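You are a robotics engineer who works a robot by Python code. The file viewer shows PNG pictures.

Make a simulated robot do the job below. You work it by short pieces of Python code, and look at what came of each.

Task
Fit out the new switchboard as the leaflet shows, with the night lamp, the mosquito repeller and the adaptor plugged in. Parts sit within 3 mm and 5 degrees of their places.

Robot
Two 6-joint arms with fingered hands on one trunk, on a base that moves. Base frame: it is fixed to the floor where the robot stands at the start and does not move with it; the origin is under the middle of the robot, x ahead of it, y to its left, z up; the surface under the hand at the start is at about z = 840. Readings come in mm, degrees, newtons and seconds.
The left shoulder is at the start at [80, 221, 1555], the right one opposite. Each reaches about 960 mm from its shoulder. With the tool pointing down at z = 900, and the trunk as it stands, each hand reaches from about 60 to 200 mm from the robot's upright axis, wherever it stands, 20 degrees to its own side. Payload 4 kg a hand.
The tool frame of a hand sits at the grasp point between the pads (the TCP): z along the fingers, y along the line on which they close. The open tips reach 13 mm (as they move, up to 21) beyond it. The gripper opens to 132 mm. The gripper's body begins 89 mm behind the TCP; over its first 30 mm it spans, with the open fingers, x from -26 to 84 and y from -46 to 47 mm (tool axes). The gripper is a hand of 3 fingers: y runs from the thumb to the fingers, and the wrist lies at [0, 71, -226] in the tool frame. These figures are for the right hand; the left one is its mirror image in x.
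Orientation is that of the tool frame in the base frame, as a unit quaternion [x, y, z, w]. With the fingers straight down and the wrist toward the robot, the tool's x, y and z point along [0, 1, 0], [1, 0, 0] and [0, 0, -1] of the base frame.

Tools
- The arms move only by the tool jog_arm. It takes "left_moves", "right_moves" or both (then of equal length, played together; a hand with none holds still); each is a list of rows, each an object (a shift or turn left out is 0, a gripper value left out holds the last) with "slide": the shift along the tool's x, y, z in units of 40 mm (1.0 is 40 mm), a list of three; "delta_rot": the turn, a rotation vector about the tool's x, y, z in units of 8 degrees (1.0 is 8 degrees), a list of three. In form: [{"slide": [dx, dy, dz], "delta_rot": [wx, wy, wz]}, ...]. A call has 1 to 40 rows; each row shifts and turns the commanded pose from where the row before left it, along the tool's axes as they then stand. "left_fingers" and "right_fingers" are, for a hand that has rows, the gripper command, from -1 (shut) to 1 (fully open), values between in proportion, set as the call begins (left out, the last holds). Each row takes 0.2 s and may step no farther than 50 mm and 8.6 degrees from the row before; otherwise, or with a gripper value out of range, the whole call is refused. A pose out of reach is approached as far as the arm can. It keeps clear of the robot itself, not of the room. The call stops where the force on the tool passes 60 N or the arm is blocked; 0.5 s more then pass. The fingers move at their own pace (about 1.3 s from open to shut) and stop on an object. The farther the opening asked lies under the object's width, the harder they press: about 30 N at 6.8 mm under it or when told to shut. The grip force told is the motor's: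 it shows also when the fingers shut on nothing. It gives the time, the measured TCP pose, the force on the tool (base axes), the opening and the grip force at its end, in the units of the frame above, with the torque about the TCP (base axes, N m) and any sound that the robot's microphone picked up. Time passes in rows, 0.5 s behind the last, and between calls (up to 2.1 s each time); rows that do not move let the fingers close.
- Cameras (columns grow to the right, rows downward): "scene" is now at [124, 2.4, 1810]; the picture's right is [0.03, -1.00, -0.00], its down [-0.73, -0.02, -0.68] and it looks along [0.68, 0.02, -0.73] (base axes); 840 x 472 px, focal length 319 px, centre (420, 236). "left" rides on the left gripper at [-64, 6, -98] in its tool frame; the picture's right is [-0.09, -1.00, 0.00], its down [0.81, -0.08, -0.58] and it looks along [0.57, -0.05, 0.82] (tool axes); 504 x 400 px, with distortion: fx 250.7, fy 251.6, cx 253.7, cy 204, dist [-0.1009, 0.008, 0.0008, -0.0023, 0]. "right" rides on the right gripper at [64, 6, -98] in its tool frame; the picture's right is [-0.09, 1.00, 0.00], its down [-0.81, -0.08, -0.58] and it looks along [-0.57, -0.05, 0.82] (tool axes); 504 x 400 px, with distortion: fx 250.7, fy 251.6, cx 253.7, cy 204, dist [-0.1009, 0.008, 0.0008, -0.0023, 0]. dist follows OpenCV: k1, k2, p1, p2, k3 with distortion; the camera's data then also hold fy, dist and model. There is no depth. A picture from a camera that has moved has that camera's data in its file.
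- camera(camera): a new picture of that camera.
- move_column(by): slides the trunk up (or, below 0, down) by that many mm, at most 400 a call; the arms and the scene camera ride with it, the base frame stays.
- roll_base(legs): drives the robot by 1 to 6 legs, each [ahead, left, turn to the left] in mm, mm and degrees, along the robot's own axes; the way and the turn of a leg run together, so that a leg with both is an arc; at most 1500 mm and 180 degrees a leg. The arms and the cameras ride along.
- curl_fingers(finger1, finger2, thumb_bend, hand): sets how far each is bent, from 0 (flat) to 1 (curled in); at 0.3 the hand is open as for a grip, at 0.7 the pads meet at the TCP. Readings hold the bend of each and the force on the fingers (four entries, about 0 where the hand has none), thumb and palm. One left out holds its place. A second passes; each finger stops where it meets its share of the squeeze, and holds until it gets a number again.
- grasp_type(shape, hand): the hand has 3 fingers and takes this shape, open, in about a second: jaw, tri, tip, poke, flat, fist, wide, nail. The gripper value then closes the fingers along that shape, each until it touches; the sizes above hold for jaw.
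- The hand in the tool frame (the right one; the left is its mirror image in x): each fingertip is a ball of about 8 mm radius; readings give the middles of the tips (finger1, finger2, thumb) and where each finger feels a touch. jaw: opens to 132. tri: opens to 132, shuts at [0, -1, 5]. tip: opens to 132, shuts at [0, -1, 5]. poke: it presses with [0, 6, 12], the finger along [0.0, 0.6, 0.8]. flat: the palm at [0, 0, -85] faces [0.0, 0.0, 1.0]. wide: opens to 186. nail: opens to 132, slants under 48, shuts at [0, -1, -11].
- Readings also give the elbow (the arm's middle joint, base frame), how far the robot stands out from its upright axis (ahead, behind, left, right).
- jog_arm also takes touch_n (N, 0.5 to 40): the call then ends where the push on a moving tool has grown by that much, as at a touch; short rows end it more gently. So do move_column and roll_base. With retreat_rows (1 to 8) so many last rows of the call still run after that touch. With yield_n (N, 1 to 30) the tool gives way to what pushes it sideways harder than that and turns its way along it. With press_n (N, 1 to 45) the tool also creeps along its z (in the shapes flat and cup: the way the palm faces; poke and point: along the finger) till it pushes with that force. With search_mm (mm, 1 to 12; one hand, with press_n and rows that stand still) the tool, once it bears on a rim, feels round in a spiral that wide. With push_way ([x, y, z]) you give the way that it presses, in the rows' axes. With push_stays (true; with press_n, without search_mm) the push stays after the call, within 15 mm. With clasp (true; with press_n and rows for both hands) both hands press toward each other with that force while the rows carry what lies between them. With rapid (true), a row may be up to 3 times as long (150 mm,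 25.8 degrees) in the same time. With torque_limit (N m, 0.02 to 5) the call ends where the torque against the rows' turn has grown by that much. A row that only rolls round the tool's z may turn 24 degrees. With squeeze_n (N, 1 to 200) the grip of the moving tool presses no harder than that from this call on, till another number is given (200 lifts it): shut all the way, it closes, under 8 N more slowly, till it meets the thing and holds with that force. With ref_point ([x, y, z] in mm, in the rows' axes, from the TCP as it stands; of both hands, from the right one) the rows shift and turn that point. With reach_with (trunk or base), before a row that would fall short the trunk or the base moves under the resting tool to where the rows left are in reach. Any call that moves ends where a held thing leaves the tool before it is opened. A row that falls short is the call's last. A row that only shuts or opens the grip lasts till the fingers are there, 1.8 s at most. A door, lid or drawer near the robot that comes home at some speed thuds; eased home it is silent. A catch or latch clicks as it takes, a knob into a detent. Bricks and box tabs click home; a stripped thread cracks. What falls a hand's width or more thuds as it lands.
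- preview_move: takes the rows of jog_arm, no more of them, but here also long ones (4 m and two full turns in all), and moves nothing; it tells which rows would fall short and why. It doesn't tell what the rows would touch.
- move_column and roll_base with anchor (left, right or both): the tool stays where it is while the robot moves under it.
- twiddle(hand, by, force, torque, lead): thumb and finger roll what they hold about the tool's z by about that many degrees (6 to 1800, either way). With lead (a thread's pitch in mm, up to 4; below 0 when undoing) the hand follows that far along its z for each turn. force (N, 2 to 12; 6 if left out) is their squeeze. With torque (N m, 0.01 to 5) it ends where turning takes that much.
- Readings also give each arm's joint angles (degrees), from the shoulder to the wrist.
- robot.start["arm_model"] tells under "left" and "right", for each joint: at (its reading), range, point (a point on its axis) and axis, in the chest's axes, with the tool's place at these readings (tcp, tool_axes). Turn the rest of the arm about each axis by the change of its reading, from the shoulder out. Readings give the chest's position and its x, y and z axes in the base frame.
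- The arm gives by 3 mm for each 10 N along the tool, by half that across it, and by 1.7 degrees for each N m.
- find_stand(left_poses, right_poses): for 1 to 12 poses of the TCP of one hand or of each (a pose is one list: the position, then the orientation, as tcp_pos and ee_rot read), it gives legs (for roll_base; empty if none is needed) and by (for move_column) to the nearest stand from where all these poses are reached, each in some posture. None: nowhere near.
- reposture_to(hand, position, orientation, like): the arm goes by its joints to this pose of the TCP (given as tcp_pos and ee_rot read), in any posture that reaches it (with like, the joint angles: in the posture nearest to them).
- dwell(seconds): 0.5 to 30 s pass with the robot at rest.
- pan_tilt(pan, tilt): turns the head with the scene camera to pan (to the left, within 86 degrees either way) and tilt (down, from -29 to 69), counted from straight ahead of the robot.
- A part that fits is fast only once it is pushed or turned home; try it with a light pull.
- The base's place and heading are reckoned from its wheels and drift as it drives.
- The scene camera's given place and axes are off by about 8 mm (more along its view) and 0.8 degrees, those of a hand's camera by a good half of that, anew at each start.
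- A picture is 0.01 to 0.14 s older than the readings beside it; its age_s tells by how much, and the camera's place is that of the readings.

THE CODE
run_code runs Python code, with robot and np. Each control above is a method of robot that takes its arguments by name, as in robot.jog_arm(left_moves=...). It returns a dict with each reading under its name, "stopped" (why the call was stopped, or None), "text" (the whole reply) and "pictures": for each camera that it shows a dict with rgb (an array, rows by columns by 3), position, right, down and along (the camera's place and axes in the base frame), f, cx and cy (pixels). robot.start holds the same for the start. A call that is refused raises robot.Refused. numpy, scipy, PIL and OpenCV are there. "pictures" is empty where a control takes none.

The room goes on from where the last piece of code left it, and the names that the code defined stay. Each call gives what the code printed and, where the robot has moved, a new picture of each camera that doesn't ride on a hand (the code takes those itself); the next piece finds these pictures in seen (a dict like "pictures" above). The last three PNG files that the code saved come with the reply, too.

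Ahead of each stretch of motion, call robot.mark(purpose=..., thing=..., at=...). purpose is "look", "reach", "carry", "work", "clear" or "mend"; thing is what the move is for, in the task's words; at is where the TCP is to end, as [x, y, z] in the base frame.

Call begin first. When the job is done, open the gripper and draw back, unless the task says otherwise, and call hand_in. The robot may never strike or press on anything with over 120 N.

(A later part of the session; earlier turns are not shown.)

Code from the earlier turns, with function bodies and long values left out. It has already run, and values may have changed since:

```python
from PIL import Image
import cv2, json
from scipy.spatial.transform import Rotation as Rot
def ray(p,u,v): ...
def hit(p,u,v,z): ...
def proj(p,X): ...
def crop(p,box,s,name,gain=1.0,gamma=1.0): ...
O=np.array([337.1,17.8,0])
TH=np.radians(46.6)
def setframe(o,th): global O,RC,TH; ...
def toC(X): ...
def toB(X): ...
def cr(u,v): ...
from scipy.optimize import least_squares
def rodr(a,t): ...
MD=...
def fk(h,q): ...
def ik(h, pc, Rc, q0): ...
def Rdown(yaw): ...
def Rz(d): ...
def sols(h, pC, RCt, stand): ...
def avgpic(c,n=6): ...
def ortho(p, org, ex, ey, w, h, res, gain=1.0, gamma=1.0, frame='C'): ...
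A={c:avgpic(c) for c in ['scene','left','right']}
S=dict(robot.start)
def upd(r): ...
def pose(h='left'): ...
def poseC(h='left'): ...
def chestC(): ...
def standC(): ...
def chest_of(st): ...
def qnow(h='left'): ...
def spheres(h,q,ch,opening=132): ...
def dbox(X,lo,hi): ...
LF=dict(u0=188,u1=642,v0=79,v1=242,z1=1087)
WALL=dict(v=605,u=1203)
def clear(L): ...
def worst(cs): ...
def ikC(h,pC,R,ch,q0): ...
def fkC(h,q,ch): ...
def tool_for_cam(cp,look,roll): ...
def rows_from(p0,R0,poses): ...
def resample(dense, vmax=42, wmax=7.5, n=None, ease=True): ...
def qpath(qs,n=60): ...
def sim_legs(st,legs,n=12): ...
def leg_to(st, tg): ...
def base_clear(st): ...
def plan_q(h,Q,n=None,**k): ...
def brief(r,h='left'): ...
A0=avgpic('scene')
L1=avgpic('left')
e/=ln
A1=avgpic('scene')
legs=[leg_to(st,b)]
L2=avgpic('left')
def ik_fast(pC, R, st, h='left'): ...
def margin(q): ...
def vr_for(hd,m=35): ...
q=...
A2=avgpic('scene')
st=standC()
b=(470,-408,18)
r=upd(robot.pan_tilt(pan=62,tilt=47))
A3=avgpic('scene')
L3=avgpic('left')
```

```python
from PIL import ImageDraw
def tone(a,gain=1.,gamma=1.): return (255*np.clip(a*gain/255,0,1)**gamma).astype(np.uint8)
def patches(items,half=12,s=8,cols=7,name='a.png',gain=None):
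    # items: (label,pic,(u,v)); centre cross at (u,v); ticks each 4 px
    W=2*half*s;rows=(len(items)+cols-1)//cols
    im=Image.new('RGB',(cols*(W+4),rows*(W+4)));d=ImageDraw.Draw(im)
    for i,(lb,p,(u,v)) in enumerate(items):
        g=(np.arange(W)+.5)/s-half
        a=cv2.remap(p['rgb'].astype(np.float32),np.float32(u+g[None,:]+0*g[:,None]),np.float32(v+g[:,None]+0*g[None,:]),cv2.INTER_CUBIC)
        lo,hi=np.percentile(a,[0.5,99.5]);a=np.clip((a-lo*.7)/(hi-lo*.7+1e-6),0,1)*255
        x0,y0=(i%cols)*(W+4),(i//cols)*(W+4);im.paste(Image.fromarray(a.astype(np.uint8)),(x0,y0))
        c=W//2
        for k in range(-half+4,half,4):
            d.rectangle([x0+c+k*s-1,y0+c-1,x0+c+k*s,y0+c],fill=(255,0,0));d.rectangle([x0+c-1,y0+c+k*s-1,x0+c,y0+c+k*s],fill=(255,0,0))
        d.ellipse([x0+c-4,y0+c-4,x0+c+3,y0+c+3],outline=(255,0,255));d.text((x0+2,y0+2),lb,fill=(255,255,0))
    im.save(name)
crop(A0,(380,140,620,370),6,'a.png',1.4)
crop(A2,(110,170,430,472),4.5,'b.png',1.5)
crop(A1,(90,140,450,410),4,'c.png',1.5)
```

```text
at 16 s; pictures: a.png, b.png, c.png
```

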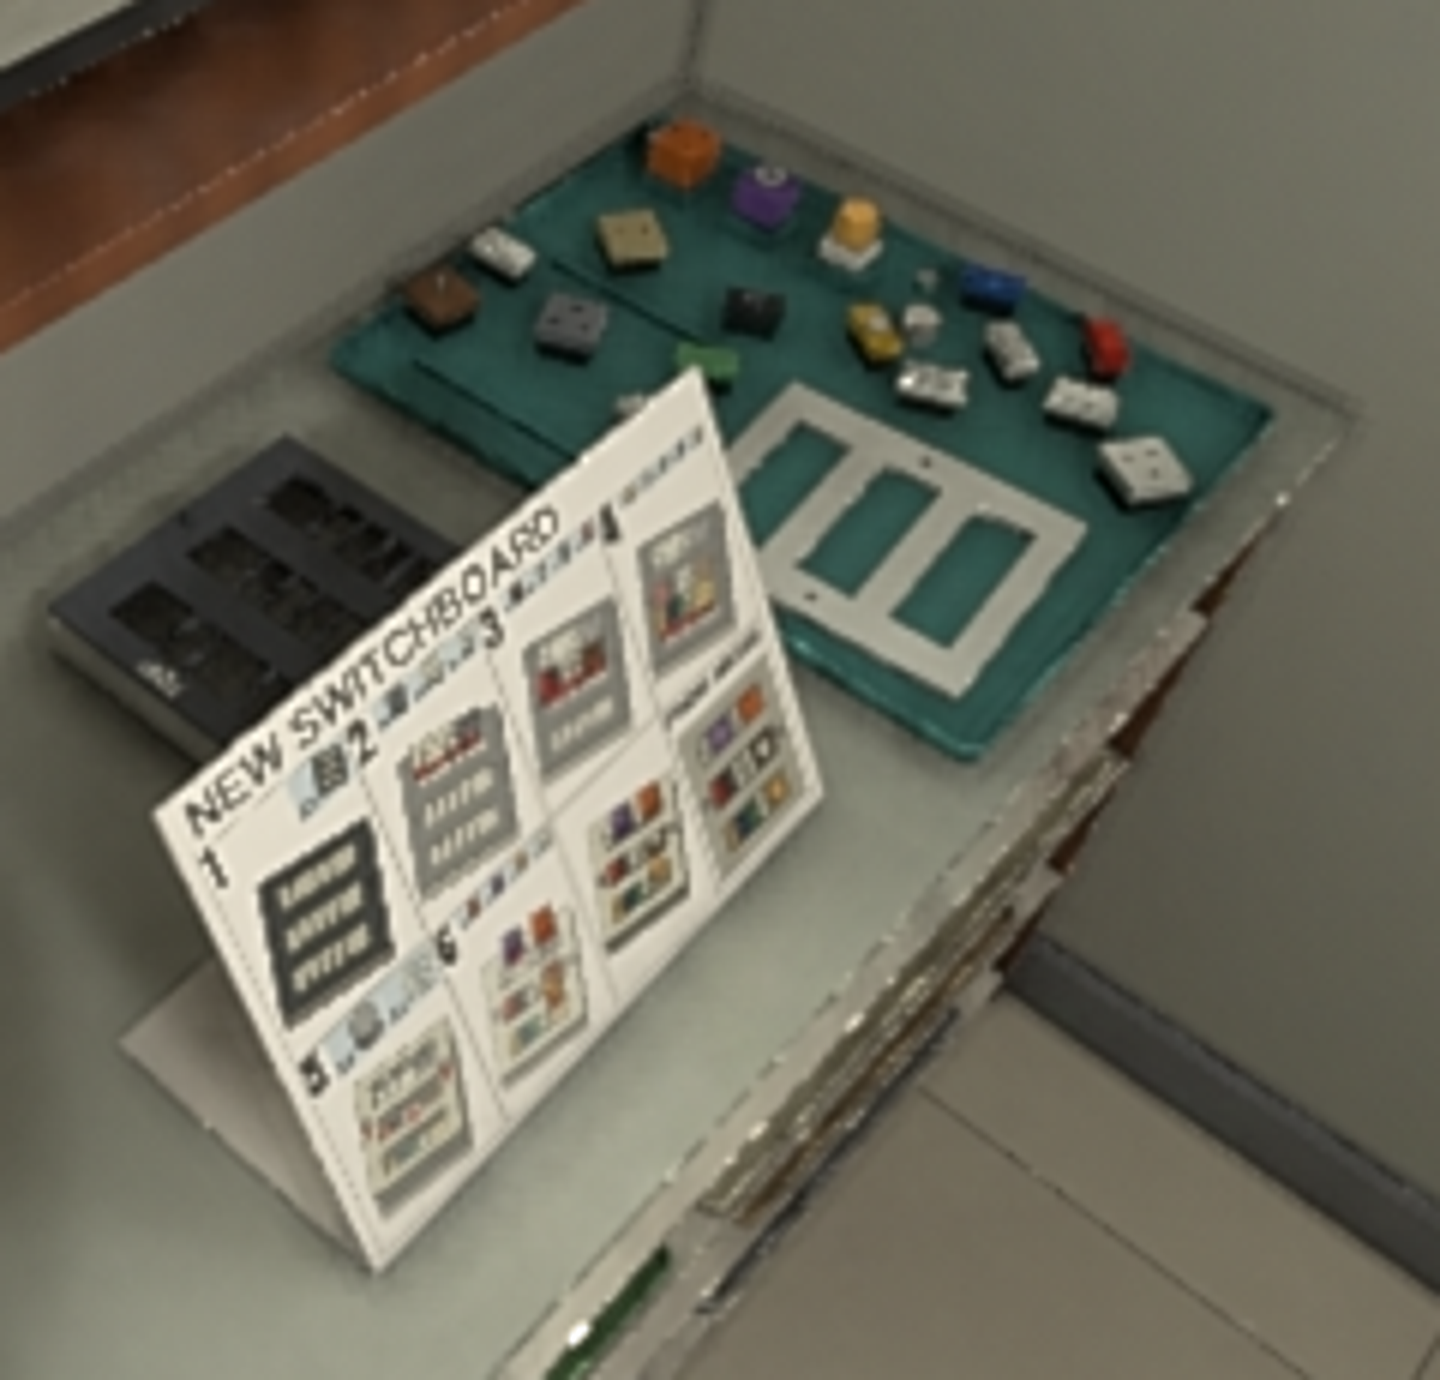

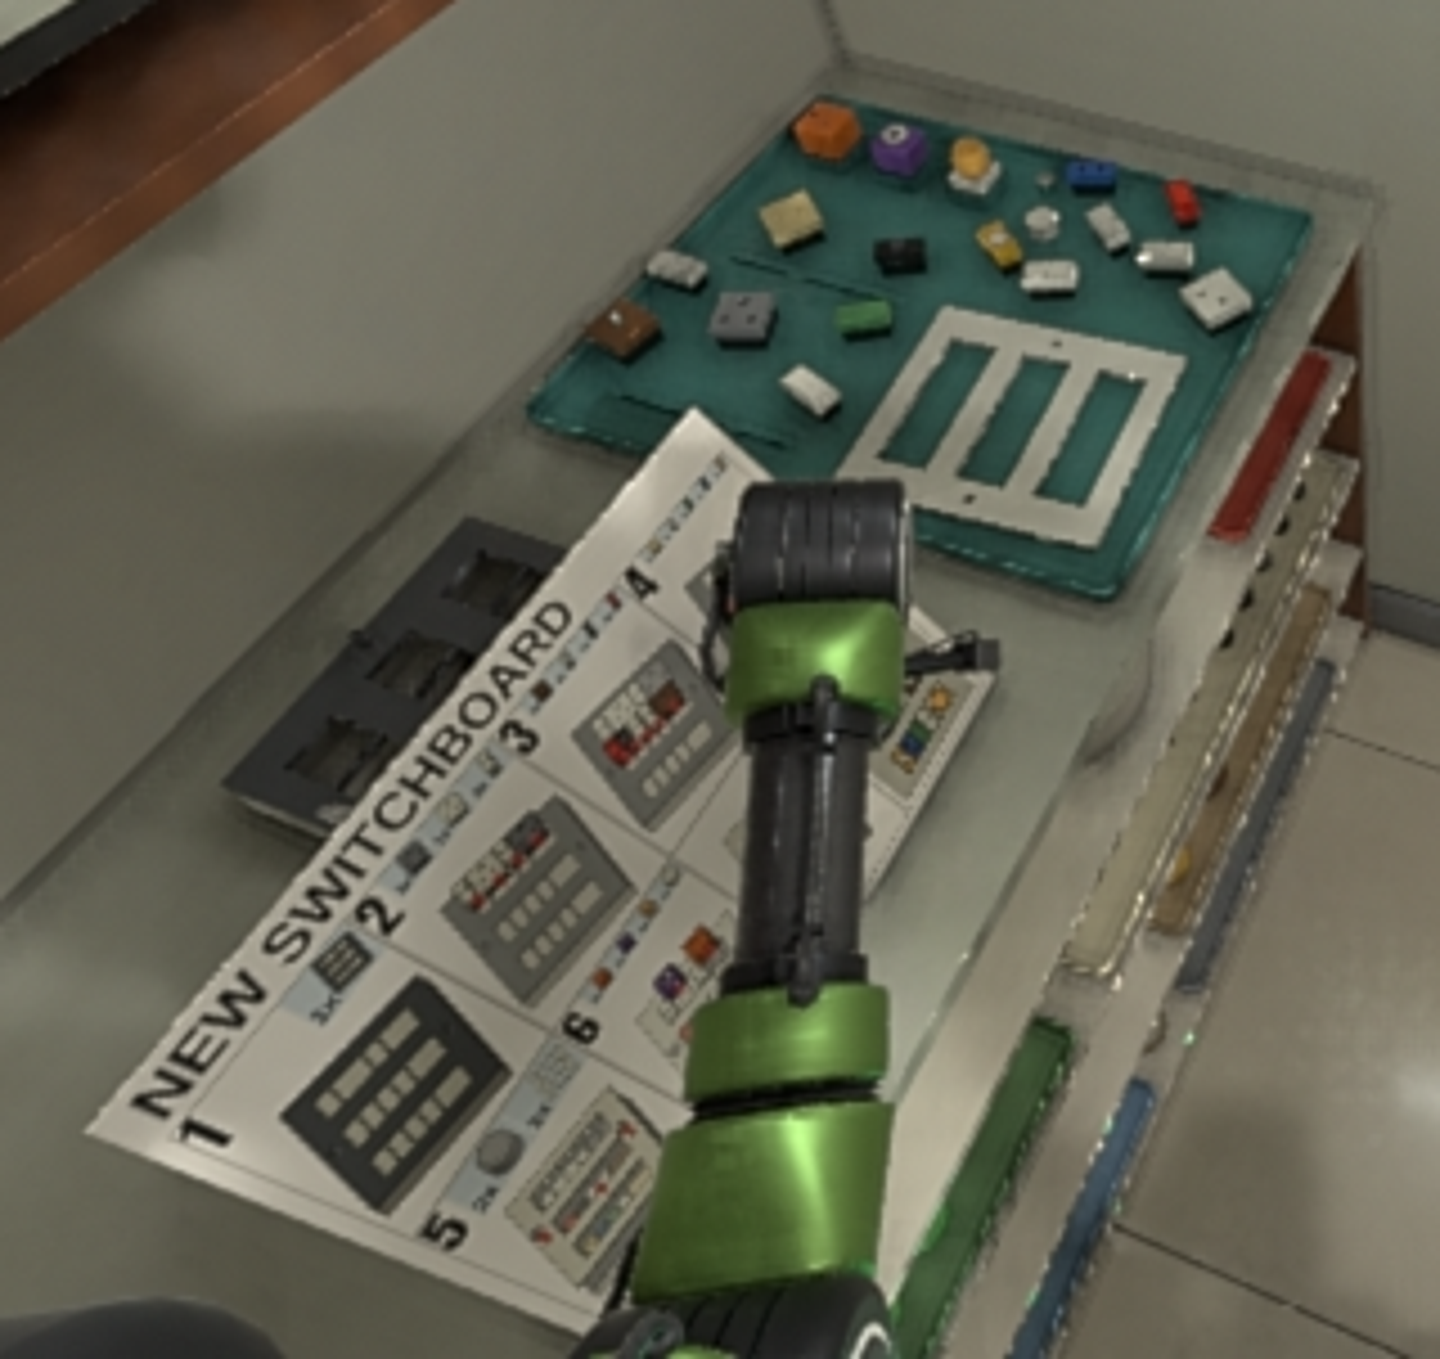

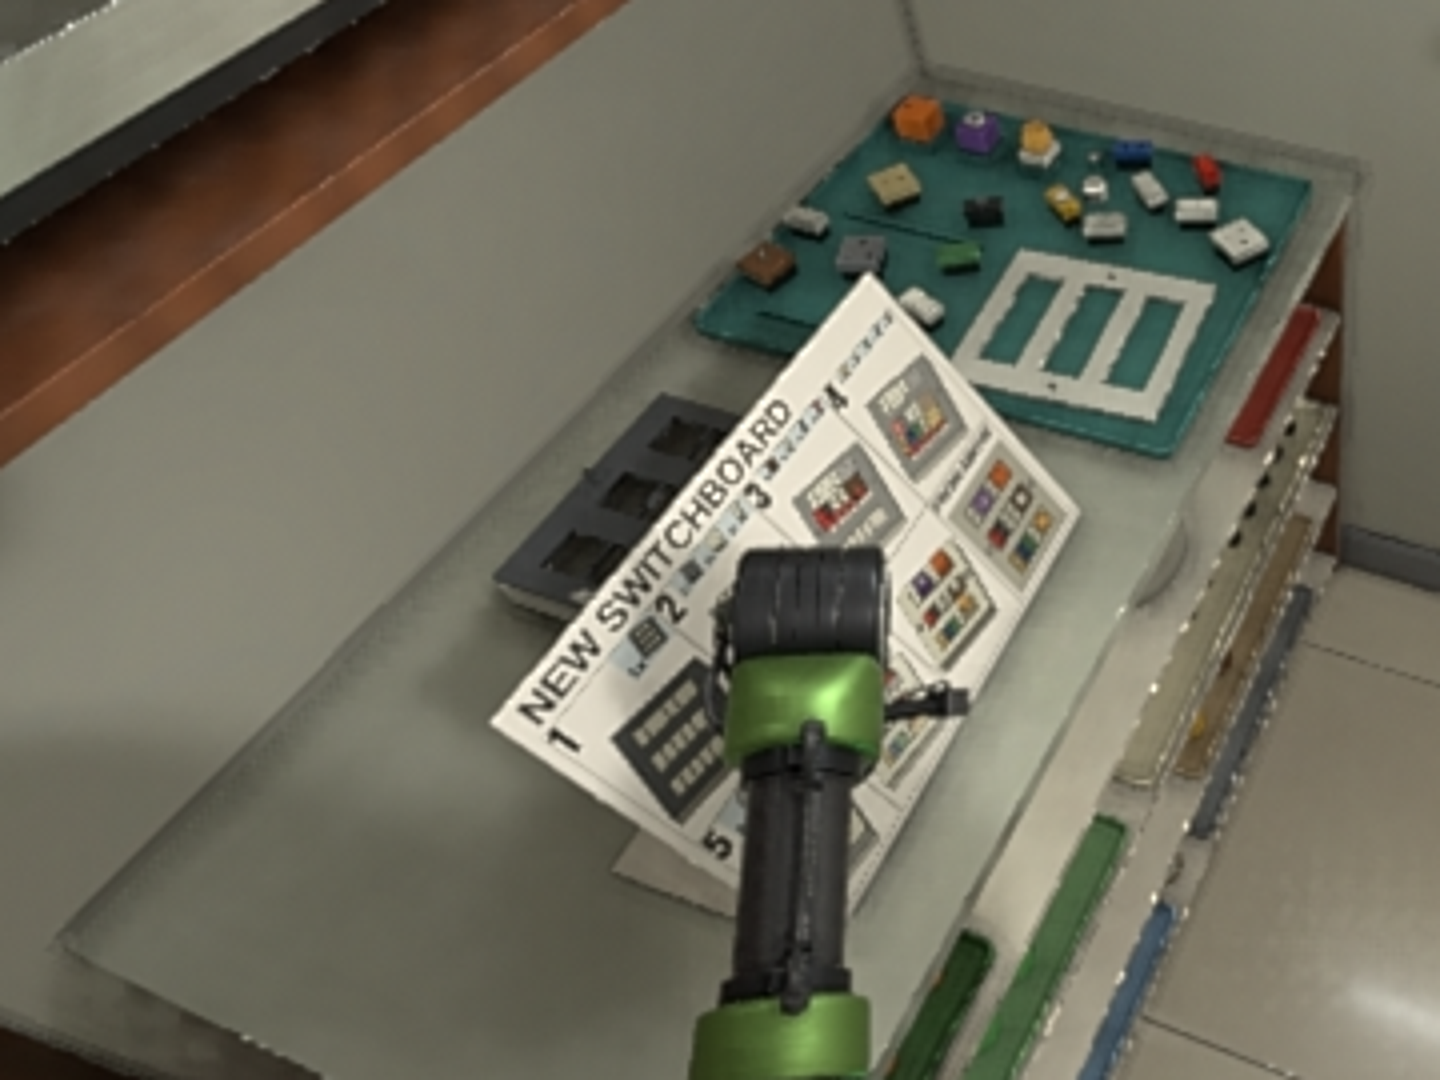

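```python
def cc(o,s): return lambda x,y:(o[0]+x/s-.5,o[1]+y/s-.5)
def oc(p,org,ex,ey,res): return lambda x,y:tuple(proj(p,toB(np.array(org)+x*res*np.array(ex,float)+y*res*np.array(ey,float)))[0])
e=np.array([0,LF['v1']-LF['v0'],LF['z1']-840.]);e/=np.linalg.norm(e)
top=np.array([0,LF['v1'],LF['z1']])+10*e
obs=[]
def add(p,stn,kind,f,d,sg=0.6):
    for k,v in d.items(): obs.append((p,stn,kind,k,np.array(f(*v)),sg))
add(A0,0,'s',cc((380,140),6),dict(lTL=(152,818),lTR=(697,364),lBL=(378,1275),lBR=(825,795),lfoot=(120,1045),bTL=(48,606),bTR=(287,433),pBR=(794,381),pFR=(1088,523),pFL=(962,698),holeR=(927,462),holeL=(812,596),spin=(440,281),ring=(770,177),s1TL=(257,882),s1TR=(365,817)))
add(A2,2,'s',cc((110,170),4.5),dict(lTL=(86,1132),lTR=(694,406),bTL=(220,783),bTR=(468,516),pBR=(946,305),pFR=(1187,356),pFL=(1096,547),holeR=(1057,343),holeL=(968,498),spin=(616,316),ring=(896,133),s1TL=(280,1114),s1TR=(419,974),s3BR=(736,717),s3TR=(680,640)))
obs.pop(-2)
add(A1,1,'s',cc((90,140),4),dict(lTL=(490,722),lTR=(868,272),lBR=(1080,515),lfoot=(612,872),bTL=(493,581),bTR=(663,393),pBR=(1024,249),pFR=(1216,284),pFL=(1157,420),holeR=(1111,276),holeL=(1051,386),ring=(975,119),s1TL=(612,741),s1TR=(694,658),cbl=(62,945)))
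add(A3,3,'s',oc(A3,(300,650,855),(1,0,0),(0,-1,0),.7),dict(pBL=(583,505),pBR=(873,483),pFR=(897,818),holeL=(620,671),ring=(1121,242),spin=(701,99)))
add(L3,3,'h',lambda x,y:((1260-x)/2.5-.5,(1000-y)/2.5-.5),dict(pBL=(387,309),pBR=(633,543),pFR=(397,912),holeR=(525,647),bTR=(477,143),ring=(873,567)))
add(L1,1,'h',cc((0,0),2),dict(lBL=(950,365),s1TL=(499,749),s1TR=(381,592)))
add(L1,1,'h',oc(L1,top+[170,0,0],(1,0,0),-e,.33),dict(s3TR=(1004,236),s3BR=(934,492),cross=(1008,512),s3BL=(702,452)))
add(L2,2,'h',oc(L2,top+[290,0,0],(1,0,0),-e,.27),dict(s3TR=(704,284),s3BR=(634,598),cross=(728,621),s3BL=(339,548),lBR=(1147,1146),pBL=(1215,655),spin=(1181,422)))
add(A['left'],0,'h',cc((0,0),2),dict(cbl=(352,543)),2)
names=sorted({o[3] for o in obs})
stxy={0:[0,0],1:toB([-111,-414,0])[:2],2:toB([116,-409,0])[:2],3:toB([477,-404,0])[:2]}
def adj(p,cam6,odo=None,c=None):
    q=dict(p);R=np.c_[p['right'],p['down'],p['along']];R=Rot.from_matrix(R).as_matrix()
    pos=p['position']+R@cam6[:3];R=R@Rot.from_rotvec(np.radians(cam6[3:])).as_matrix()
    if odo is not None:
        M=Rz(odo[2]);c3=np.r_[c,0];pos=M@(pos-c3)+c3+[odo[0],odo[1],0];R=M@R
    q.update(position=pos,right=R[:,0],down=R[:,1],along=R[:,2]);return q
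def tri(os_):
    M=np.zeros((3,3));b=np.zeros(3)
    for p,uv in os_:
        d=ray(p,*uv);Q=np.eye(3)-np.outer(d,d);M+=Q;b+=Q@p['position']
    return np.linalg.solve(M,b)
X0=np.array([tri([(o[0],o[4]) for o in obs if o[3]==n]) for n in names])
def res(x):
    cs,chh,od,X=x[:6],x[6:12],np.r_[np.zeros(3),x[12:21]].reshape(4,3),x[21:].reshape(-1,3)
    r=[(proj(adj(p,cs if k=='s' else chh,od[s_],stxy[s_]),X[names.index(n)])[0]-uv)/sg for p,s_,k,n,uv,sg in obs]
    return np.r_[np.concatenate(r),cs/[5,5,8,.5,.5,.5],chh/[3,3,4,.3,.3,.3],(np.diff(od,axis=0)/[6,6,.5]).ravel()]
sol=least_squares(res,np.r_[np.zeros(21),X0.ravel()],loss='soft_l1')
x=sol.x;print(sol.cost,len(obs));np.set_printoptions(precision=2)
print(x[:6],x[6:12],x[12:21].reshape(3,3))
cov=np.linalg.inv(sol.jac.T@sol.jac);sd=np.sqrt(np.diag(cov));np.set_printoptions(precision=1)
PT={n:toC(x[21+3*i:24+3*i]) for i,n in enumerate(names)}
for i,n in enumerate(names): print(n,PT[n],sd[21+3*i:24+3*i])
```

```text
16.193661217364525 72
[-1.19 -1.06  2.26 -0.76  0.03 -0.05] [ 0.1  -0.7  -3.76 -0.28 -0.37 -0.35] [[ 0.18  1.74  0.17]
 [-0.7   4.05  0.18]
 [ 1.06  4.91  0.39]]
bTL [339.3 504.8 884.1] [7.7 5.4 8. ]
bTR [565.  509.6 881.8] [6.8 5.3 5.2]
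cbl [ -4.  608.2 836.4] [6.3 7.7 8.3]
cross [485.  143.3 966.8] [4.6 3.9 3.8]
holeL [723.1 173.6 853.8] [7.4 4.8 7. ]
holeR [893.2 188.8 850. ] [7.2 5.4 5. ]
lBL [178.4  68.7 848.8] [3.1 2.9 5. ]
lBR [593.   76.1 849.4] [6.3 4.1 8.3]
lTL [ 175.1  219.3 1104.8] [4.  3.7 5.4]
lTR [ 593.4  226.8 1106.6] [6.9 4.3 6.1]
lfoot [173.7 257.8 847.3] [ 7.1  4.2 11.6]
pBL [698.4 289.5 848.8] [6.6 5.2 4.5]
pBR [900.3 305.2 848.5] [7.7 5.7 4.9]
pFL [714.8  54.8 856.8] [8.1 5.  8.9]
pFR [918.4  75.1 850.9] [7.2 5.2 5.8]
ring [1044.3  437.   894.2] [9.2 6.5 5.2]
s1TL [ 207.3  185.9 1048.8] [3.2 3.3 3.6]
s1TR [ 278.9  180.7 1038.5] [3.6 3.4 3.6]
s3BL [390.1 150.4 982.8] [4.2 3.6 3.7]
s3BR [461.8 145.8 972. ] [4.5 3.8 3.7]
s3TR [ 479.2  184.6 1037.9] [4.6 4.  3.6]
spin [768.1 542.6 882.2] [8.4 6.  5.7]
at 16 s; pictures: none, as the robot has not moved
```

```python
CS=x[:6].copy();CH=x[6:12].copy()
# counter frame for the present odometry, turned 1 deg to lie along the counter
od=x[18:21];c3=np.r_[stxy[3],0];Mo=Rz(od[2])
O_old,RC_old=O.copy(),RC.copy()
PTB={n:toB(v) for n,v in PT.items()}
Otrue=toB([-8,-10,0]);THtrue=TH+np.radians(1.0)
setframe(Otrue,THtrue);PT={n:toC(v) for n,v in PTB.items()}
setframe(Mo.T@(Otrue-c3-[od[0],od[1],0])+c3,THtrue-np.radians(od[2]))
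print({n:v.round(0).tolist() for n,v in PT.items()})
LF.update(u0=183,u1=610,v0=73,v1=228,z1=1108);WALL.update(v=605,u=1200)
print(standC())
def evalst(pt,R,st,hover=55,op=60):
    out=[]
    for dz in (0,hover):
        q=ik_fast(np.array(pt)+[0,0,dz],R,st)
        if q is None or margin(q)<3 or q[3]<27: return None
        c=clear(spheres('left',q,chest_of(st),op));out.append(min(c['leaf'][0],c['shelf'][0]))
    return min(out)
for hd in (17,30):
 for yaw in (0,180):
  for pu in (392,462,532):
    txt=[]
    for pv in (352,465):
        best=[]
        for ur in range(300,841,30):
          for dv in (0,-40,-80):
            for z in (1380,1420,1460,1490,1520,1550,1580):
                st=(ur,round(vr_for(hd)+dv),hd,z);c=evalst((pu,pv,892),Rdown(yaw),st)
                if c is not None: best.append((c,st))
        best.sort(reverse=True);txt.append(best[0])
    print(hd,yaw,pu,txt)
```

```text
{'bTL': [356.0, 509.0, 884.0], 'bTR': [582.0, 509.0, 882.0], 'cbl': [15.0, 618.0, 836.0], 'cross': [496.0, 145.0, 967.0], 'holeL': [734.0, 171.0, 854.0], 'holeR': [905.0, 183.0, 850.0], 'lBL': [188.0, 75.0, 849.0], 'lBR': [602.0, 76.0, 849.0], 'lTL': [187.0, 226.0, 1105.0], 'lTR': [605.0, 226.0, 1107.0], 'lfoot': [186.0, 265.0, 847.0], 'pBL': [712.0, 287.0, 849.0], 'pBR': [914.0, 299.0, 849.0], 'pFL': [724.0, 52.0, 857.0], 'pFR': [928.0, 69.0, 851.0], 'ring': [1060.0, 429.0, 894.0], 's1TL': [219.0, 192.0, 1049.0], 's1TR': [290.0, 186.0, 1038.0], 's3BL': [401.0, 153.0, 983.0], 's3BR': [472.0, 148.0, 972.0], 's3TR': [491.0, 186.0, 1038.0], 'spin': [786.0, 539.0, 882.0]}
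[ 475.2 -398.6   17.4 1554.9]
17 0 392 [(21, (360, -414, 17, 1580)), (48, (390, -334, 17, 1550))]
17 0 462 [(26, (750, -374, 17, 1580)), (47, (570, -334, 17, 1550))]
17 0 532 [(32, (840, -334, 17, 1580)), (58, (810, -334, 17, 1490))]
17 180 392 [(26, (540, -374, 17, 1580)), (47, (360, -334, 17, 1550))]
17 180 462 [(23, (600, -374, 17, 1580)), (47, (330, -334, 17, 1550))]
17 180 532 [(21, (540, -414, 17, 1580)), (48, (510, -334, 17, 1550))]
30 0 392 [(25, (750, -360, 30, 1580)), (28, (630, -360, 30, 1490))]
30 0 462 [(26, (420, -400, 30, 1580)), (28, (450, -360, 30, 1490))]
30 0 532 [(30, (390, -360, 30, 1580)), (47, (840, -360, 30, 1460))]
30 180 392 [(23, (600, -360, 30, 1580)), (26, (480, -360, 30, 1490))]
30 180 462 [(21, (660, -400, 30, 1550)), (30, (300, -360, 30, 1490))]
30 180 532 [(26, (750, -360, 30, 1580)), (28, (630, -360, 30, 1490))]
at 16 s; pictures: none, as the robot has not moved
```

```python
odo_=np.r_[np.zeros(3),x[12:21]].reshape(4,3)
def to_now(p,cam6,s_):
    q=adj(p,cam6,odo_[s_],stxy[s_])
    q['position']=Mo.T@(q['position']-c3-[od[0],od[1],0])+c3
    for k in('right','down','along'): q[k]=Mo.T@q[k]
    return q
A1c,A2c,A3c,A0c=to_now(A1,CS,1),to_now(A2,CS,2),to_now(A3,CS,3),to_now(A0,CS,0)
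L3c,L2c=to_now(L3,CH,3),to_now(L2,CH,2)
f=cc((110,170),4.5)
for xy,z in [((1375,205),842),((1085,735),842),((905,1090),842),((1365,632),0),((1365,630),60),((1060,1300),60),((1060,1300),100),((1352,365),650),((540,410),850),((1110,600),850),((1310,215),850),((825,98),850),((0,905),842),((500,425),842)]:
    print(xy,toC(hit(A2c,*f(*xy),z)))
def grid(a,org,res,step=50):
    im=Image.fromarray(a);d=ImageDraw.Draw(im)
    for u in range(int(np.ceil(org[0]/step)*step),int(org[0]+a.shape[1]*res),step):
        for v in range(int(org[1]//step*step),int(org[1]-a.shape[0]*res),-step):
            X,Y=(u-org[0])/res,(org[1]-v)/res
            d.line([X-3,Y,X+3,Y],fill=(255,0,255));d.line([X,Y-3,X,Y+3],fill=(255,0,255))
            if v==int(org[1]//step*step): d.text((X+3,Y),str(u),fill=(255,255,0))
            if u==int(np.ceil(org[0]/step)*step): d.text((X+3,Y+10),str(v),fill=(255,255,0))
    return im
org=(650,620,868)
a=grid(ortho(A2c,org,(1,0,0),(0,-1,0),520,620,0.7,1.6),org,0.7);b=grid(ortho(L3c,org,(1,0,0),(0,-1,0),520,620,0.7,2.0),org,0.7)
def hcat(ims,name):
    W=sum(i.width for i in ims);H=max(i.height for i in ims);o=Image.new('RGB',(W,H));x0=0
    for i in ims: o.paste(i,(x0,0));x0+=i.width
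    o.save(name)
hcat([a,b],'a.png')
```

```text
(1375, 205) [1165.1  -20.4  842. ]
(1085, 735) [588.   -3.9 842. ]
(905, 1090) [347.9  -5.2 842. ]
(1365, 632) [1165.1    4.2    0. ]
(1365, 630) [1136.9   -6.9   60. ]
(1060, 1300) [328.6  31.4  60. ]
(1060, 1300) [326.3  22.5 100. ]
(1352, 365) [1117.2   -9.6  650. ]
(540, 410) [697.9 560.3 850. ]
(1110, 600) [688.4  24.9 850. ]
(1310, 215) [1124.6   30.8  850. ]
(825, 98) [1123.9  565.9  850. ]
(0, 905) [252.3 617.  842. ]
(500, 425) [678.  588.7 842. ]
at 16 s; pictures: a.png
```

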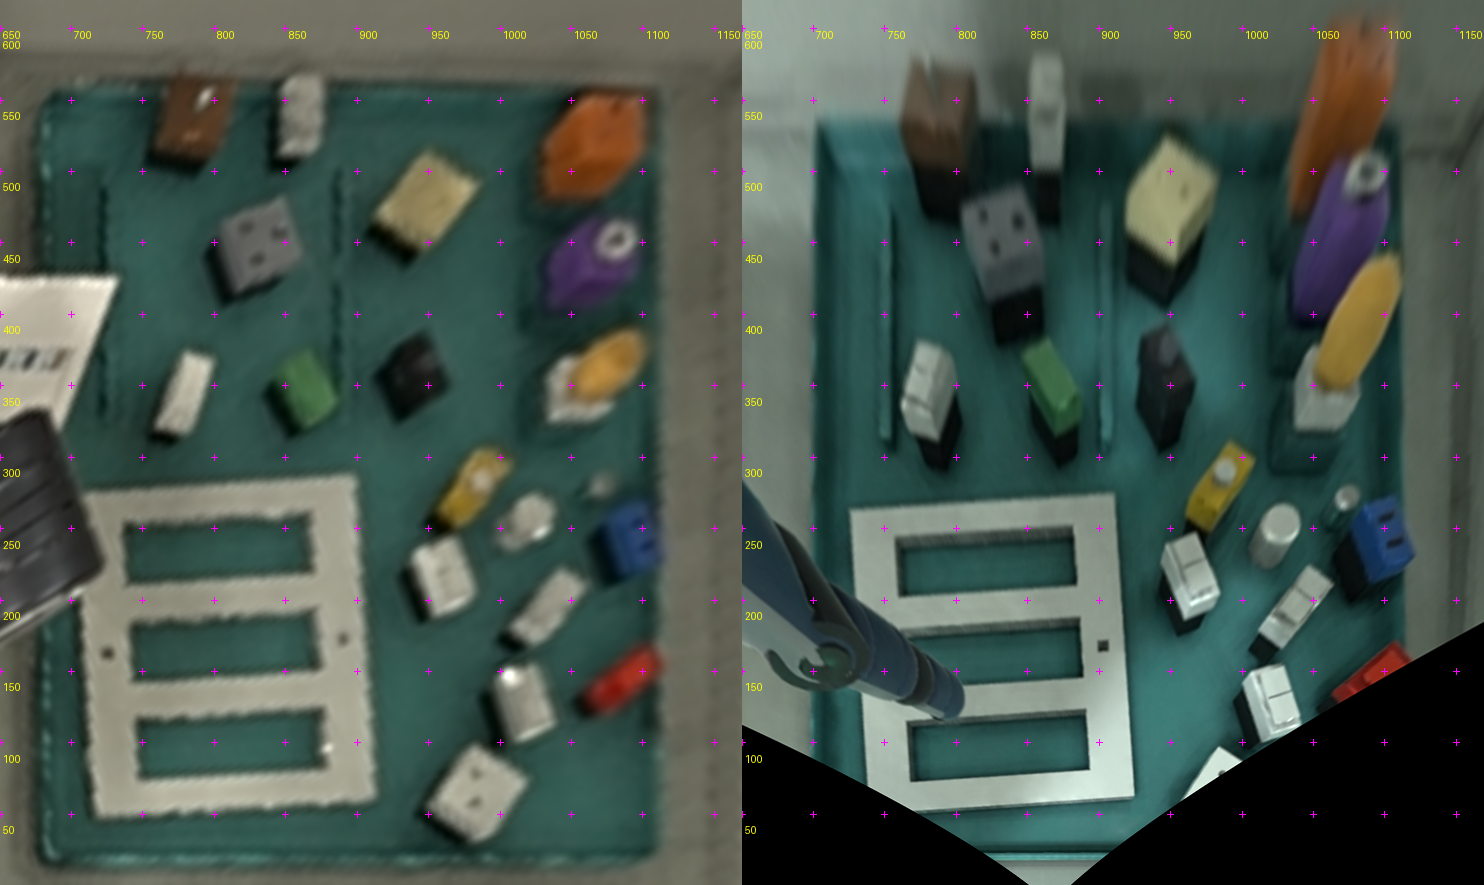

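```python
WALL.update(v=592,u=1168)
def clear(L):
    X=L[:,:3];r=L[:,3];out={}
    e=np.array([0,LF['v1']-LF['v0'],LF['z1']-845.]);ln=np.linalg.norm(e);e/=ln;n=np.array([0,-e[2],e[1]])
    Y=X-[0,LF['v0'],845];Y=np.c_[Y[:,0],Y@e,Y@n]
    out['leaf']=dbox(Y,[LF['u0'],0,-4],[LF['u1'],ln,2])-r
    out['shelf']=np.minimum(dbox(X,[0,185,1410],[1210,620,1700]),dbox(X,[1060,430,1260],[1190,620,1430]))-r
    out['counter']=dbox(X,[0,-12,0],[1210,620,845])-r
    out['back']=WALL['v']-X[:,1]-r
    out['right']=np.minimum(WALL['u']-X[:,0],dbox(X,[1080,-700,700],[1210,-130,1120]))-r
    return {k:(round(float(v.min())),int(L[v.argmin(),4])) for k,v in out.items()}
def base_clear(st):
    pts=np.array([[x,y,0] for x in(-190,190) for y in(-150,150)])@Rz(st[2]).T+[st[0],st[1],0]
    return round(float(-8-pts[:,1].max()-100)),round(float(WALL['u']-15-pts[:,0].max()-100))
PARTS=dict(sw1=(780,346,76),sw2=(963,217,113),sw3=(1038,197,52),sw4=(1020,128,113),sw5=(862,543,88),wsock=(985,65,38),gsock=(832,456,20),beige=(950,482,55),brown=(788,538,85),
 green=(867,352,113),black=(944,362,122),yellow=(984,279,55),blue=(1098,245,115),red=(1090,147,42))
def evalp(pt,R,st,hover=55,op=66,keys=('leaf','shelf','back','right')):
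    out=[];qs=[]
    for dz in (0,hover):
        q=ik_fast(np.array(pt)+[0,0,dz],R,st)
        if q is None or margin(q)<4 or q[3]<27: return None
        c=clear(spheres('left',q,chest_of(st),op));out.append(min((c[k][0],k) for k in keys));qs.append(q)
    return min(out),qs[0].round(0).astype(int).tolist()
def zscan(pt,R,st3,**k):
    ok=[(z,evalp(pt,R,(*st3,z),**k)) for z in range(1580,1240,-20)]
    ok=[o for o in ok if o[1]]
    return ok
for st3 in [(475,-350,17),(650,-335,12)]:
  print(st3,base_clear(st3))
  for n in ['sw1','sw2','sw3','sw4','sw5','wsock','gsock']:
    u,v,a=PARTS[n]
    for yaw in ((a,a+180) if n[0]=='s' else (a,a+90,a+180,a+270)):
        ok=zscan((u,v,862),Rdown(yaw),st3)
        if ok: print(' ',n,yaw,'z',ok[0][0],'..',ok[-1][0],ok[0][1])
  for pt in [(392,352),(392,386),(392,420),(392,454)]:
    for yaw in (0,180):
        ok=zscan((*pt,888),Rdown(yaw),st3,hover=45)
        if ok: print('  slot',pt,yaw,ok[0])
```

```text
(475, -350, 17) (43, 352)
  sw1 256 z 1580 .. 1260 ((63, 'leaf'), [38, 22, 0, 47, -25, -33, -142])
  sw2 113 z 1460 .. 1400 ((121, 'leaf'), [24, 42, 0, 35, 38, -91, 67])
  sw2 293 z 1500 .. 1280 ((119, 'right'), [11, 37, 0, 37, -42, -74, -83])
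  sw3 232 z 1500 .. 1260 ((79, 'right'), [10, 36, 0, 37, -26, -39, -140])
  sw4 113 z 1480 .. 1340 ((65, 'right'), [14, 42, 0, 31, 40, -82, 73])
  sw4 293 z 1480 .. 1320 ((62, 'right'), [1, 40, 0, 34, -40, -81, -76])
  wsock 128 z 1580 .. 1300 ((110, 'right'), [10, 31, 0, 31, 45, -63, 79])
  wsock 218 z 1580 .. 1260 ((123, 'right'), [0, 18, 0, 53, -23, -35, -144])
  wsock 308 z 1520 .. 1460 ((82, 'right'), [-4, 35, 0, 36, -36, -91, -59])
  gsock 200 z 1440 .. 1260 ((15, 'leaf'), [46, 45, 0, 33, 34, -51, 122])
  gsock 290 z 1420 .. 1260 ((59, 'leaf'), [37, 47, 0, 32, -38, -60, -110])
  slot (392, 352) 0 (1580, ((-4, 'leaf'), [76, 17, 0, 59, -41, -78, -83]))
  slot (392, 352) 180 (1580, ((4, 'leaf'), [92, 23, 0, 50, 37, -89, 65]))
  slot (392, 386) 0 (1580, ((11, 'leaf'), [75, 24, 0, 48, -42, -75, -80]))
  slot (392, 386) 180 (1580, ((24, 'leaf'), [91, 31, 0, 36, 38, -84, 62]))
  slot (392, 420) 0 (1580, ((38, 'leaf'), [75, 34, 0, 31, -43, -70, -75]))
  slot (392, 420) 180 (1540, ((21, 'leaf'), [90, 35, 0, 37, 38, -86, 66]))
  slot (392, 454) 0 (1540, ((38, 'leaf'), [75, 39, 0, 30, -42, -72, -77]))
  slot (392, 454) 180 (1500, ((20, 'leaf'), [89, 41, 0, 34, 38, -88, 68]))
(650, -335, 12) (41, 186)
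  sw2 113 z 1580 .. 1540 ((122, 'right'), [44, 18, 0, 53, 33, -95, 52])
  sw2 293 z 1580 .. 1320 ((119, 'right'), [27, 7, 0, 69, -42, -68, -93])
  sw3 232 z 1580 .. 1380 ((79, 'right'), [26, 6, 0, 69, -15, -37, -157])
  sw4 113 z 1580 .. 1500 ((65, 'right'), [31, 12, 0, 62, 37, -90, 64])
  sw4 293 z 1580 .. 1380 ((62, 'right'), [12, 7, 0, 69, -41, -78, -81])
  sw5 268 z 1460 .. 1260 ((-21, 'back'), [61, 42, 0, 33, -16, -38, -155])
  wsock 128 z 1580 .. 1420 ((110, 'right'), [29, -3, 0, 80, 41, -81, 79])
  wsock 218 z 1580 .. 1480 ((123, 'right'), [15, -13, 0, 89, -12, -37, -162])
  wsock 308 z 1580 .. 1500 ((81, 'right'), [6, 1, 0, 76, -37, -92, -66])
  gsock 200 z 1540 .. 1260 ((53, 'back'), [69, 33, 0, 36, 43, -55, 98])
  gsock 290 z 1560 .. 1260 ((70, 'back'), [58, 30, 0, 37, -39, -41, -116])
  slot (392, 386) 0 (1580, ((30, 'leaf'), [102, 34, 0, 32, -45, -56, -91]))
  slot (392, 420) 0 (1540, ((28, 'leaf'), [100, 37, 0, 33, -43, -60, -94]))
  slot (392, 454) 0 (1500, ((25, 'leaf'), [99, 43, 0, 30, -42, -63, -95]))
at 16 s; pictures: none, as the robot has not moved
```

```python
def solveq(pt,R,st=None):
    st=standC() if st is None else st
    q=ik_fast(pt,R,st)
    assert q is not None,'out of reach'
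    q2,e=ikC('left',pt,R,chest_of(st),q)
    assert e<1,('ik',e,q2)
    return q2
def gv(mm): return float(np.clip(mm/66-1,-1,1))
def path_info(Q,st=None,op=66):
    ch=chestC() if st is None else chest_of(st)
    w=worst([clear(spheres('left',q,ch,op)) for q in Q[::2]])
    Pp=np.array([fkC('left',q,ch)[0] for q in Q])
    return w,round(Pp[:,2].min()),round(min(margin(q) for q in Q)),Pp[::10].round(0).astype(int).tolist()
def swing(pt,R,vias=(),go=False,fing=None,minclear=12,op=66,vmax=42,wmax=7.5,tail=(),**kw):
    # joint-space flowing move to a Cartesian pose (counter frame); tail: further Cartesian poses
    qt=solveq(pt,R);Q=qpath([qnow()]+list(vias)+[qt])
    info=path_info(Q,op=op);print(info)
    ch=chestC();p0,R0=poseC();f=[fkC('left',q,ch) for q in Q]
    dp0=p0-f[0][0];dR0=Rot.from_matrix(R0@f[0][1].T).as_rotvec()
    dp1=np.array(pt)-f[-1][0];dR1=Rot.from_matrix(R@f[-1][1].T).as_rotvec()
    f=[(p+dp0*(1-t)+dp1*t,Rot.from_rotvec(dR0*(1-t)+dR1*t).as_matrix()@Rr) for (p,Rr),t in zip(f,np.linspace(0,1,len(f)))]
    rows=rows_from(p0,R0,resample(f+list(tail),vmax,wmax))
    if not go:
        print(len(rows),robot.preview_move(left_moves=rows)['text'].split('\n')[0]);return
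    assert min(v[0] for k,v in info[0].items() if k!='counter')>=minclear,'too close'
    if fing is not None: kw['left_fingers']=fing
    r=upd(robot.jog_arm(left_moves=rows,**kw));brief(r);return r
def drive(u,v,hd=None,**kw):
    st=standC();hd=st[2] if hd is None else hd
    r=upd(robot.roll_base(legs=[leg_to(st,(u,v,hd))],**kw));brief(r);return r
def column(z,**kw):
    r=upd(robot.move_column(by=float(z-standC()[3]),**kw));brief(r);return r
def mark(purpose,thing,pt): robot.mark(purpose=purpose,thing=thing,at=[float(x) for x in toB(pt)])
mark('reach','white switch',(780,346,862))
drive(475,-350);column(1578)
swing((780,346,925),Rdown(256))
```

```text
t 18.1 stop None pC [ 887.4  141.1 1000.7] q [9.2, 4.3, 0.0, 98.0, -12.9, -107.1, 1.7] F [-0.3, -0.7, -0.9] T [-0.02, -0.01, -0.02] open 132.1 grip 0.0 stand [ 477.  -354.5   17.5 1554.8]
t 18.9 stop None pC [ 888.3  142.  1022.7] q [9.2, 4.3, 0.0, 97.8, -12.9, -106.9, 1.7] F [-0.1, 0.0, -0.3] T [-0.04, 0.02, 0.02] open 132.1 grip 0.0 stand [ 477.  -354.7   17.5 1577.9]
({'leaf': (75, 2), 'shelf': (145, 3), 'counter': (69, 6), 'back': (184, 6), 'right': (205, 6)}, 927, 8, [[884, 141, 1025], [912, 161, 1010], [918, 182, 994], [904, 208, 975], [872, 243, 955], [826, 291, 937]])
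20 every row is in reach
at 19 s; pictures: scene
```

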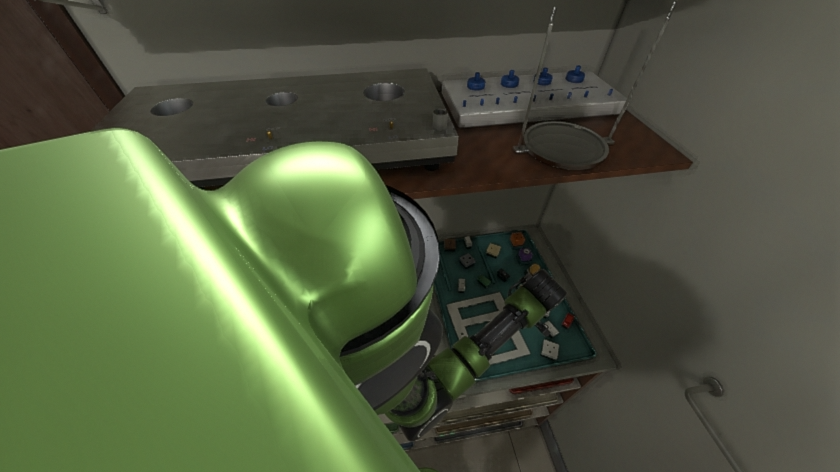

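```python
VIEWS={}
def snap(name=None,n=8):
    ps=[robot.camera(camera='left') for i in range(n)]
    p=dict(ps[-1]['pictures']['left']);p['rgb']=np.mean([x['pictures']['left']['rgb'] for x in ps],0).astype(np.float32)
    p['S']=dict(S);p['frame']=(O.copy(),TH);p['raw']=(p['position'].copy(),p['right'].copy(),p['down'].copy(),p['along'].copy())
    if name: VIEWS[name]=p
    return p
def show(p,name='a.png',s=2.5,box=(0,0,504,400),lines=(),gamma=0.8):
    a=p['rgb'];a=tone(a,230/np.percentile(a[box[1]:box[3],box[0]:box[2]],99.5),gamma)
    im=Image.fromarray(a).crop(box);im=im.resize((int(im.width*s),int(im.height*s)),Image.BICUBIC);d=ImageDraw.Draw(im)
    for uv,col in lines:
        d.line([((u-box[0]+.5)*s,(v-box[1]+.5)*s) for u,v in uv],fill=col)
    if name: im.save(name)
    return im
L4=snap('L4')
mark('reach','white switch',(780,346,862))
swing((780,346,925),Rdown(256),go=True,fing=gv(68))
H1=snap('H1');show(H1)
print(S['left_fingertips'],S['left_bend'])
```

```text
({'leaf': (75, 2), 'shelf': (145, 3), 'counter': (69, 6), 'back': (184, 6), 'right': (205, 6)}, 927, 8, [[884, 141, 1025], [912, 161, 1010], [918, 182, 994], [904, 208, 975], [872, 243, 955], [826, 291, 937]])
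t 23.4 stop None pC [779.7 347.1 927.1] q [37.7, 18.0, 0.0, 64.9, -18.3, -46.4, -150.8] F [0.4, 0.6, -0.1] T [-0.02, -0.01, 0.02] open 68.0 grip 0.0 stand [ 477.  -354.7   17.5 1578. ]
[[-11.9, 41.8, 5.6], [12.3, 42.4, 5.4], [-0.3, -42.5, 3.8]] [0.5, 0.5, 0.49]
at 23 s; pictures: scene, a.png
```

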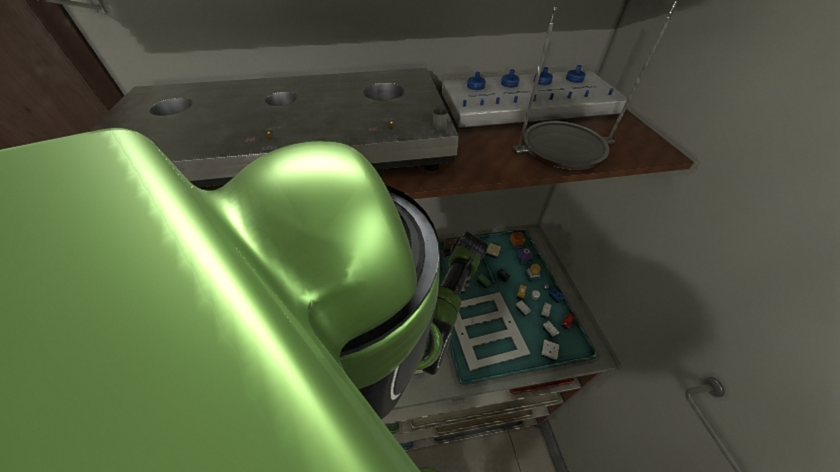

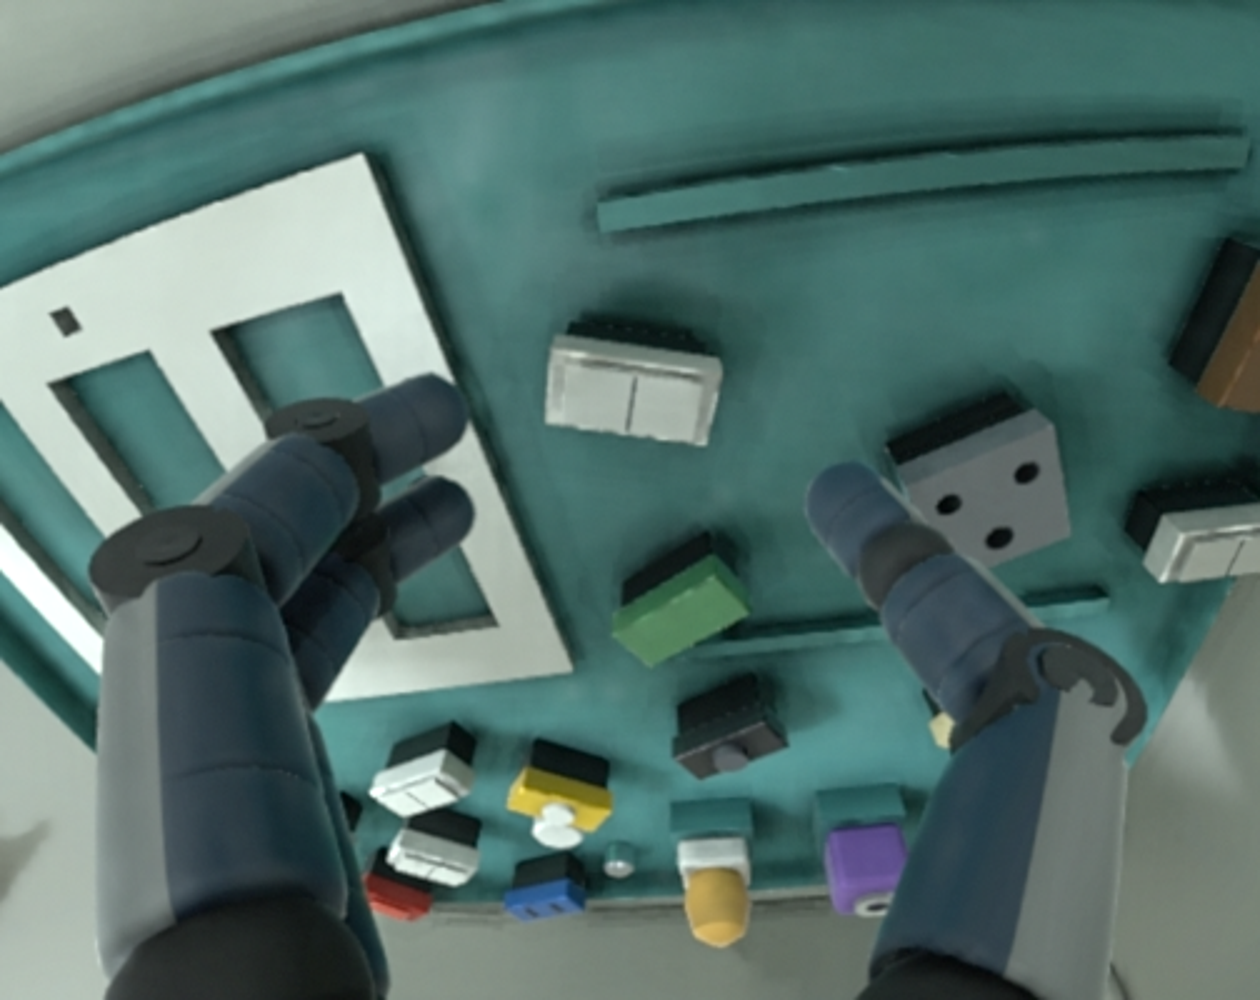

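```python
def cam(p):
    q=dict(p);q['position'],q['right'],q['down'],q['along']=p['raw']
    return adj(q,CH)
def tipsB(p):
    s_=p['S'];R=Rot.from_quat(s_['left_ee_rot']).as_matrix()
    return np.array(s_['left_fingertips'])@R.T+s_['left_tcp_pos']
def ball_outline(c,X,r=8,n=40):
    d=X-c['position'];D=np.linalg.norm(d);d=d/D
    a=np.cross(d,c['down']);a/=np.linalg.norm(a);b=np.cross(d,a);t=np.linspace(0,2*np.pi,n)
    return proj(c,X-d*r*r/D+r*np.sqrt(1-r*r/D/D)*(np.cos(t)[:,None]*a+np.sin(t)[:,None]*b))
c=cam(H1)
ln=[(ball_outline(c,X),(255,255,0)) for X in tipsB(H1)]
show(H1,'a.png',6,(140,105,380,235),ln)
show(H1,'b.png',14,(205,115,305,190))
show(L4,'c.png',2.5)
```

```text
at 23 s; pictures: a.png, b.png, c.png
```

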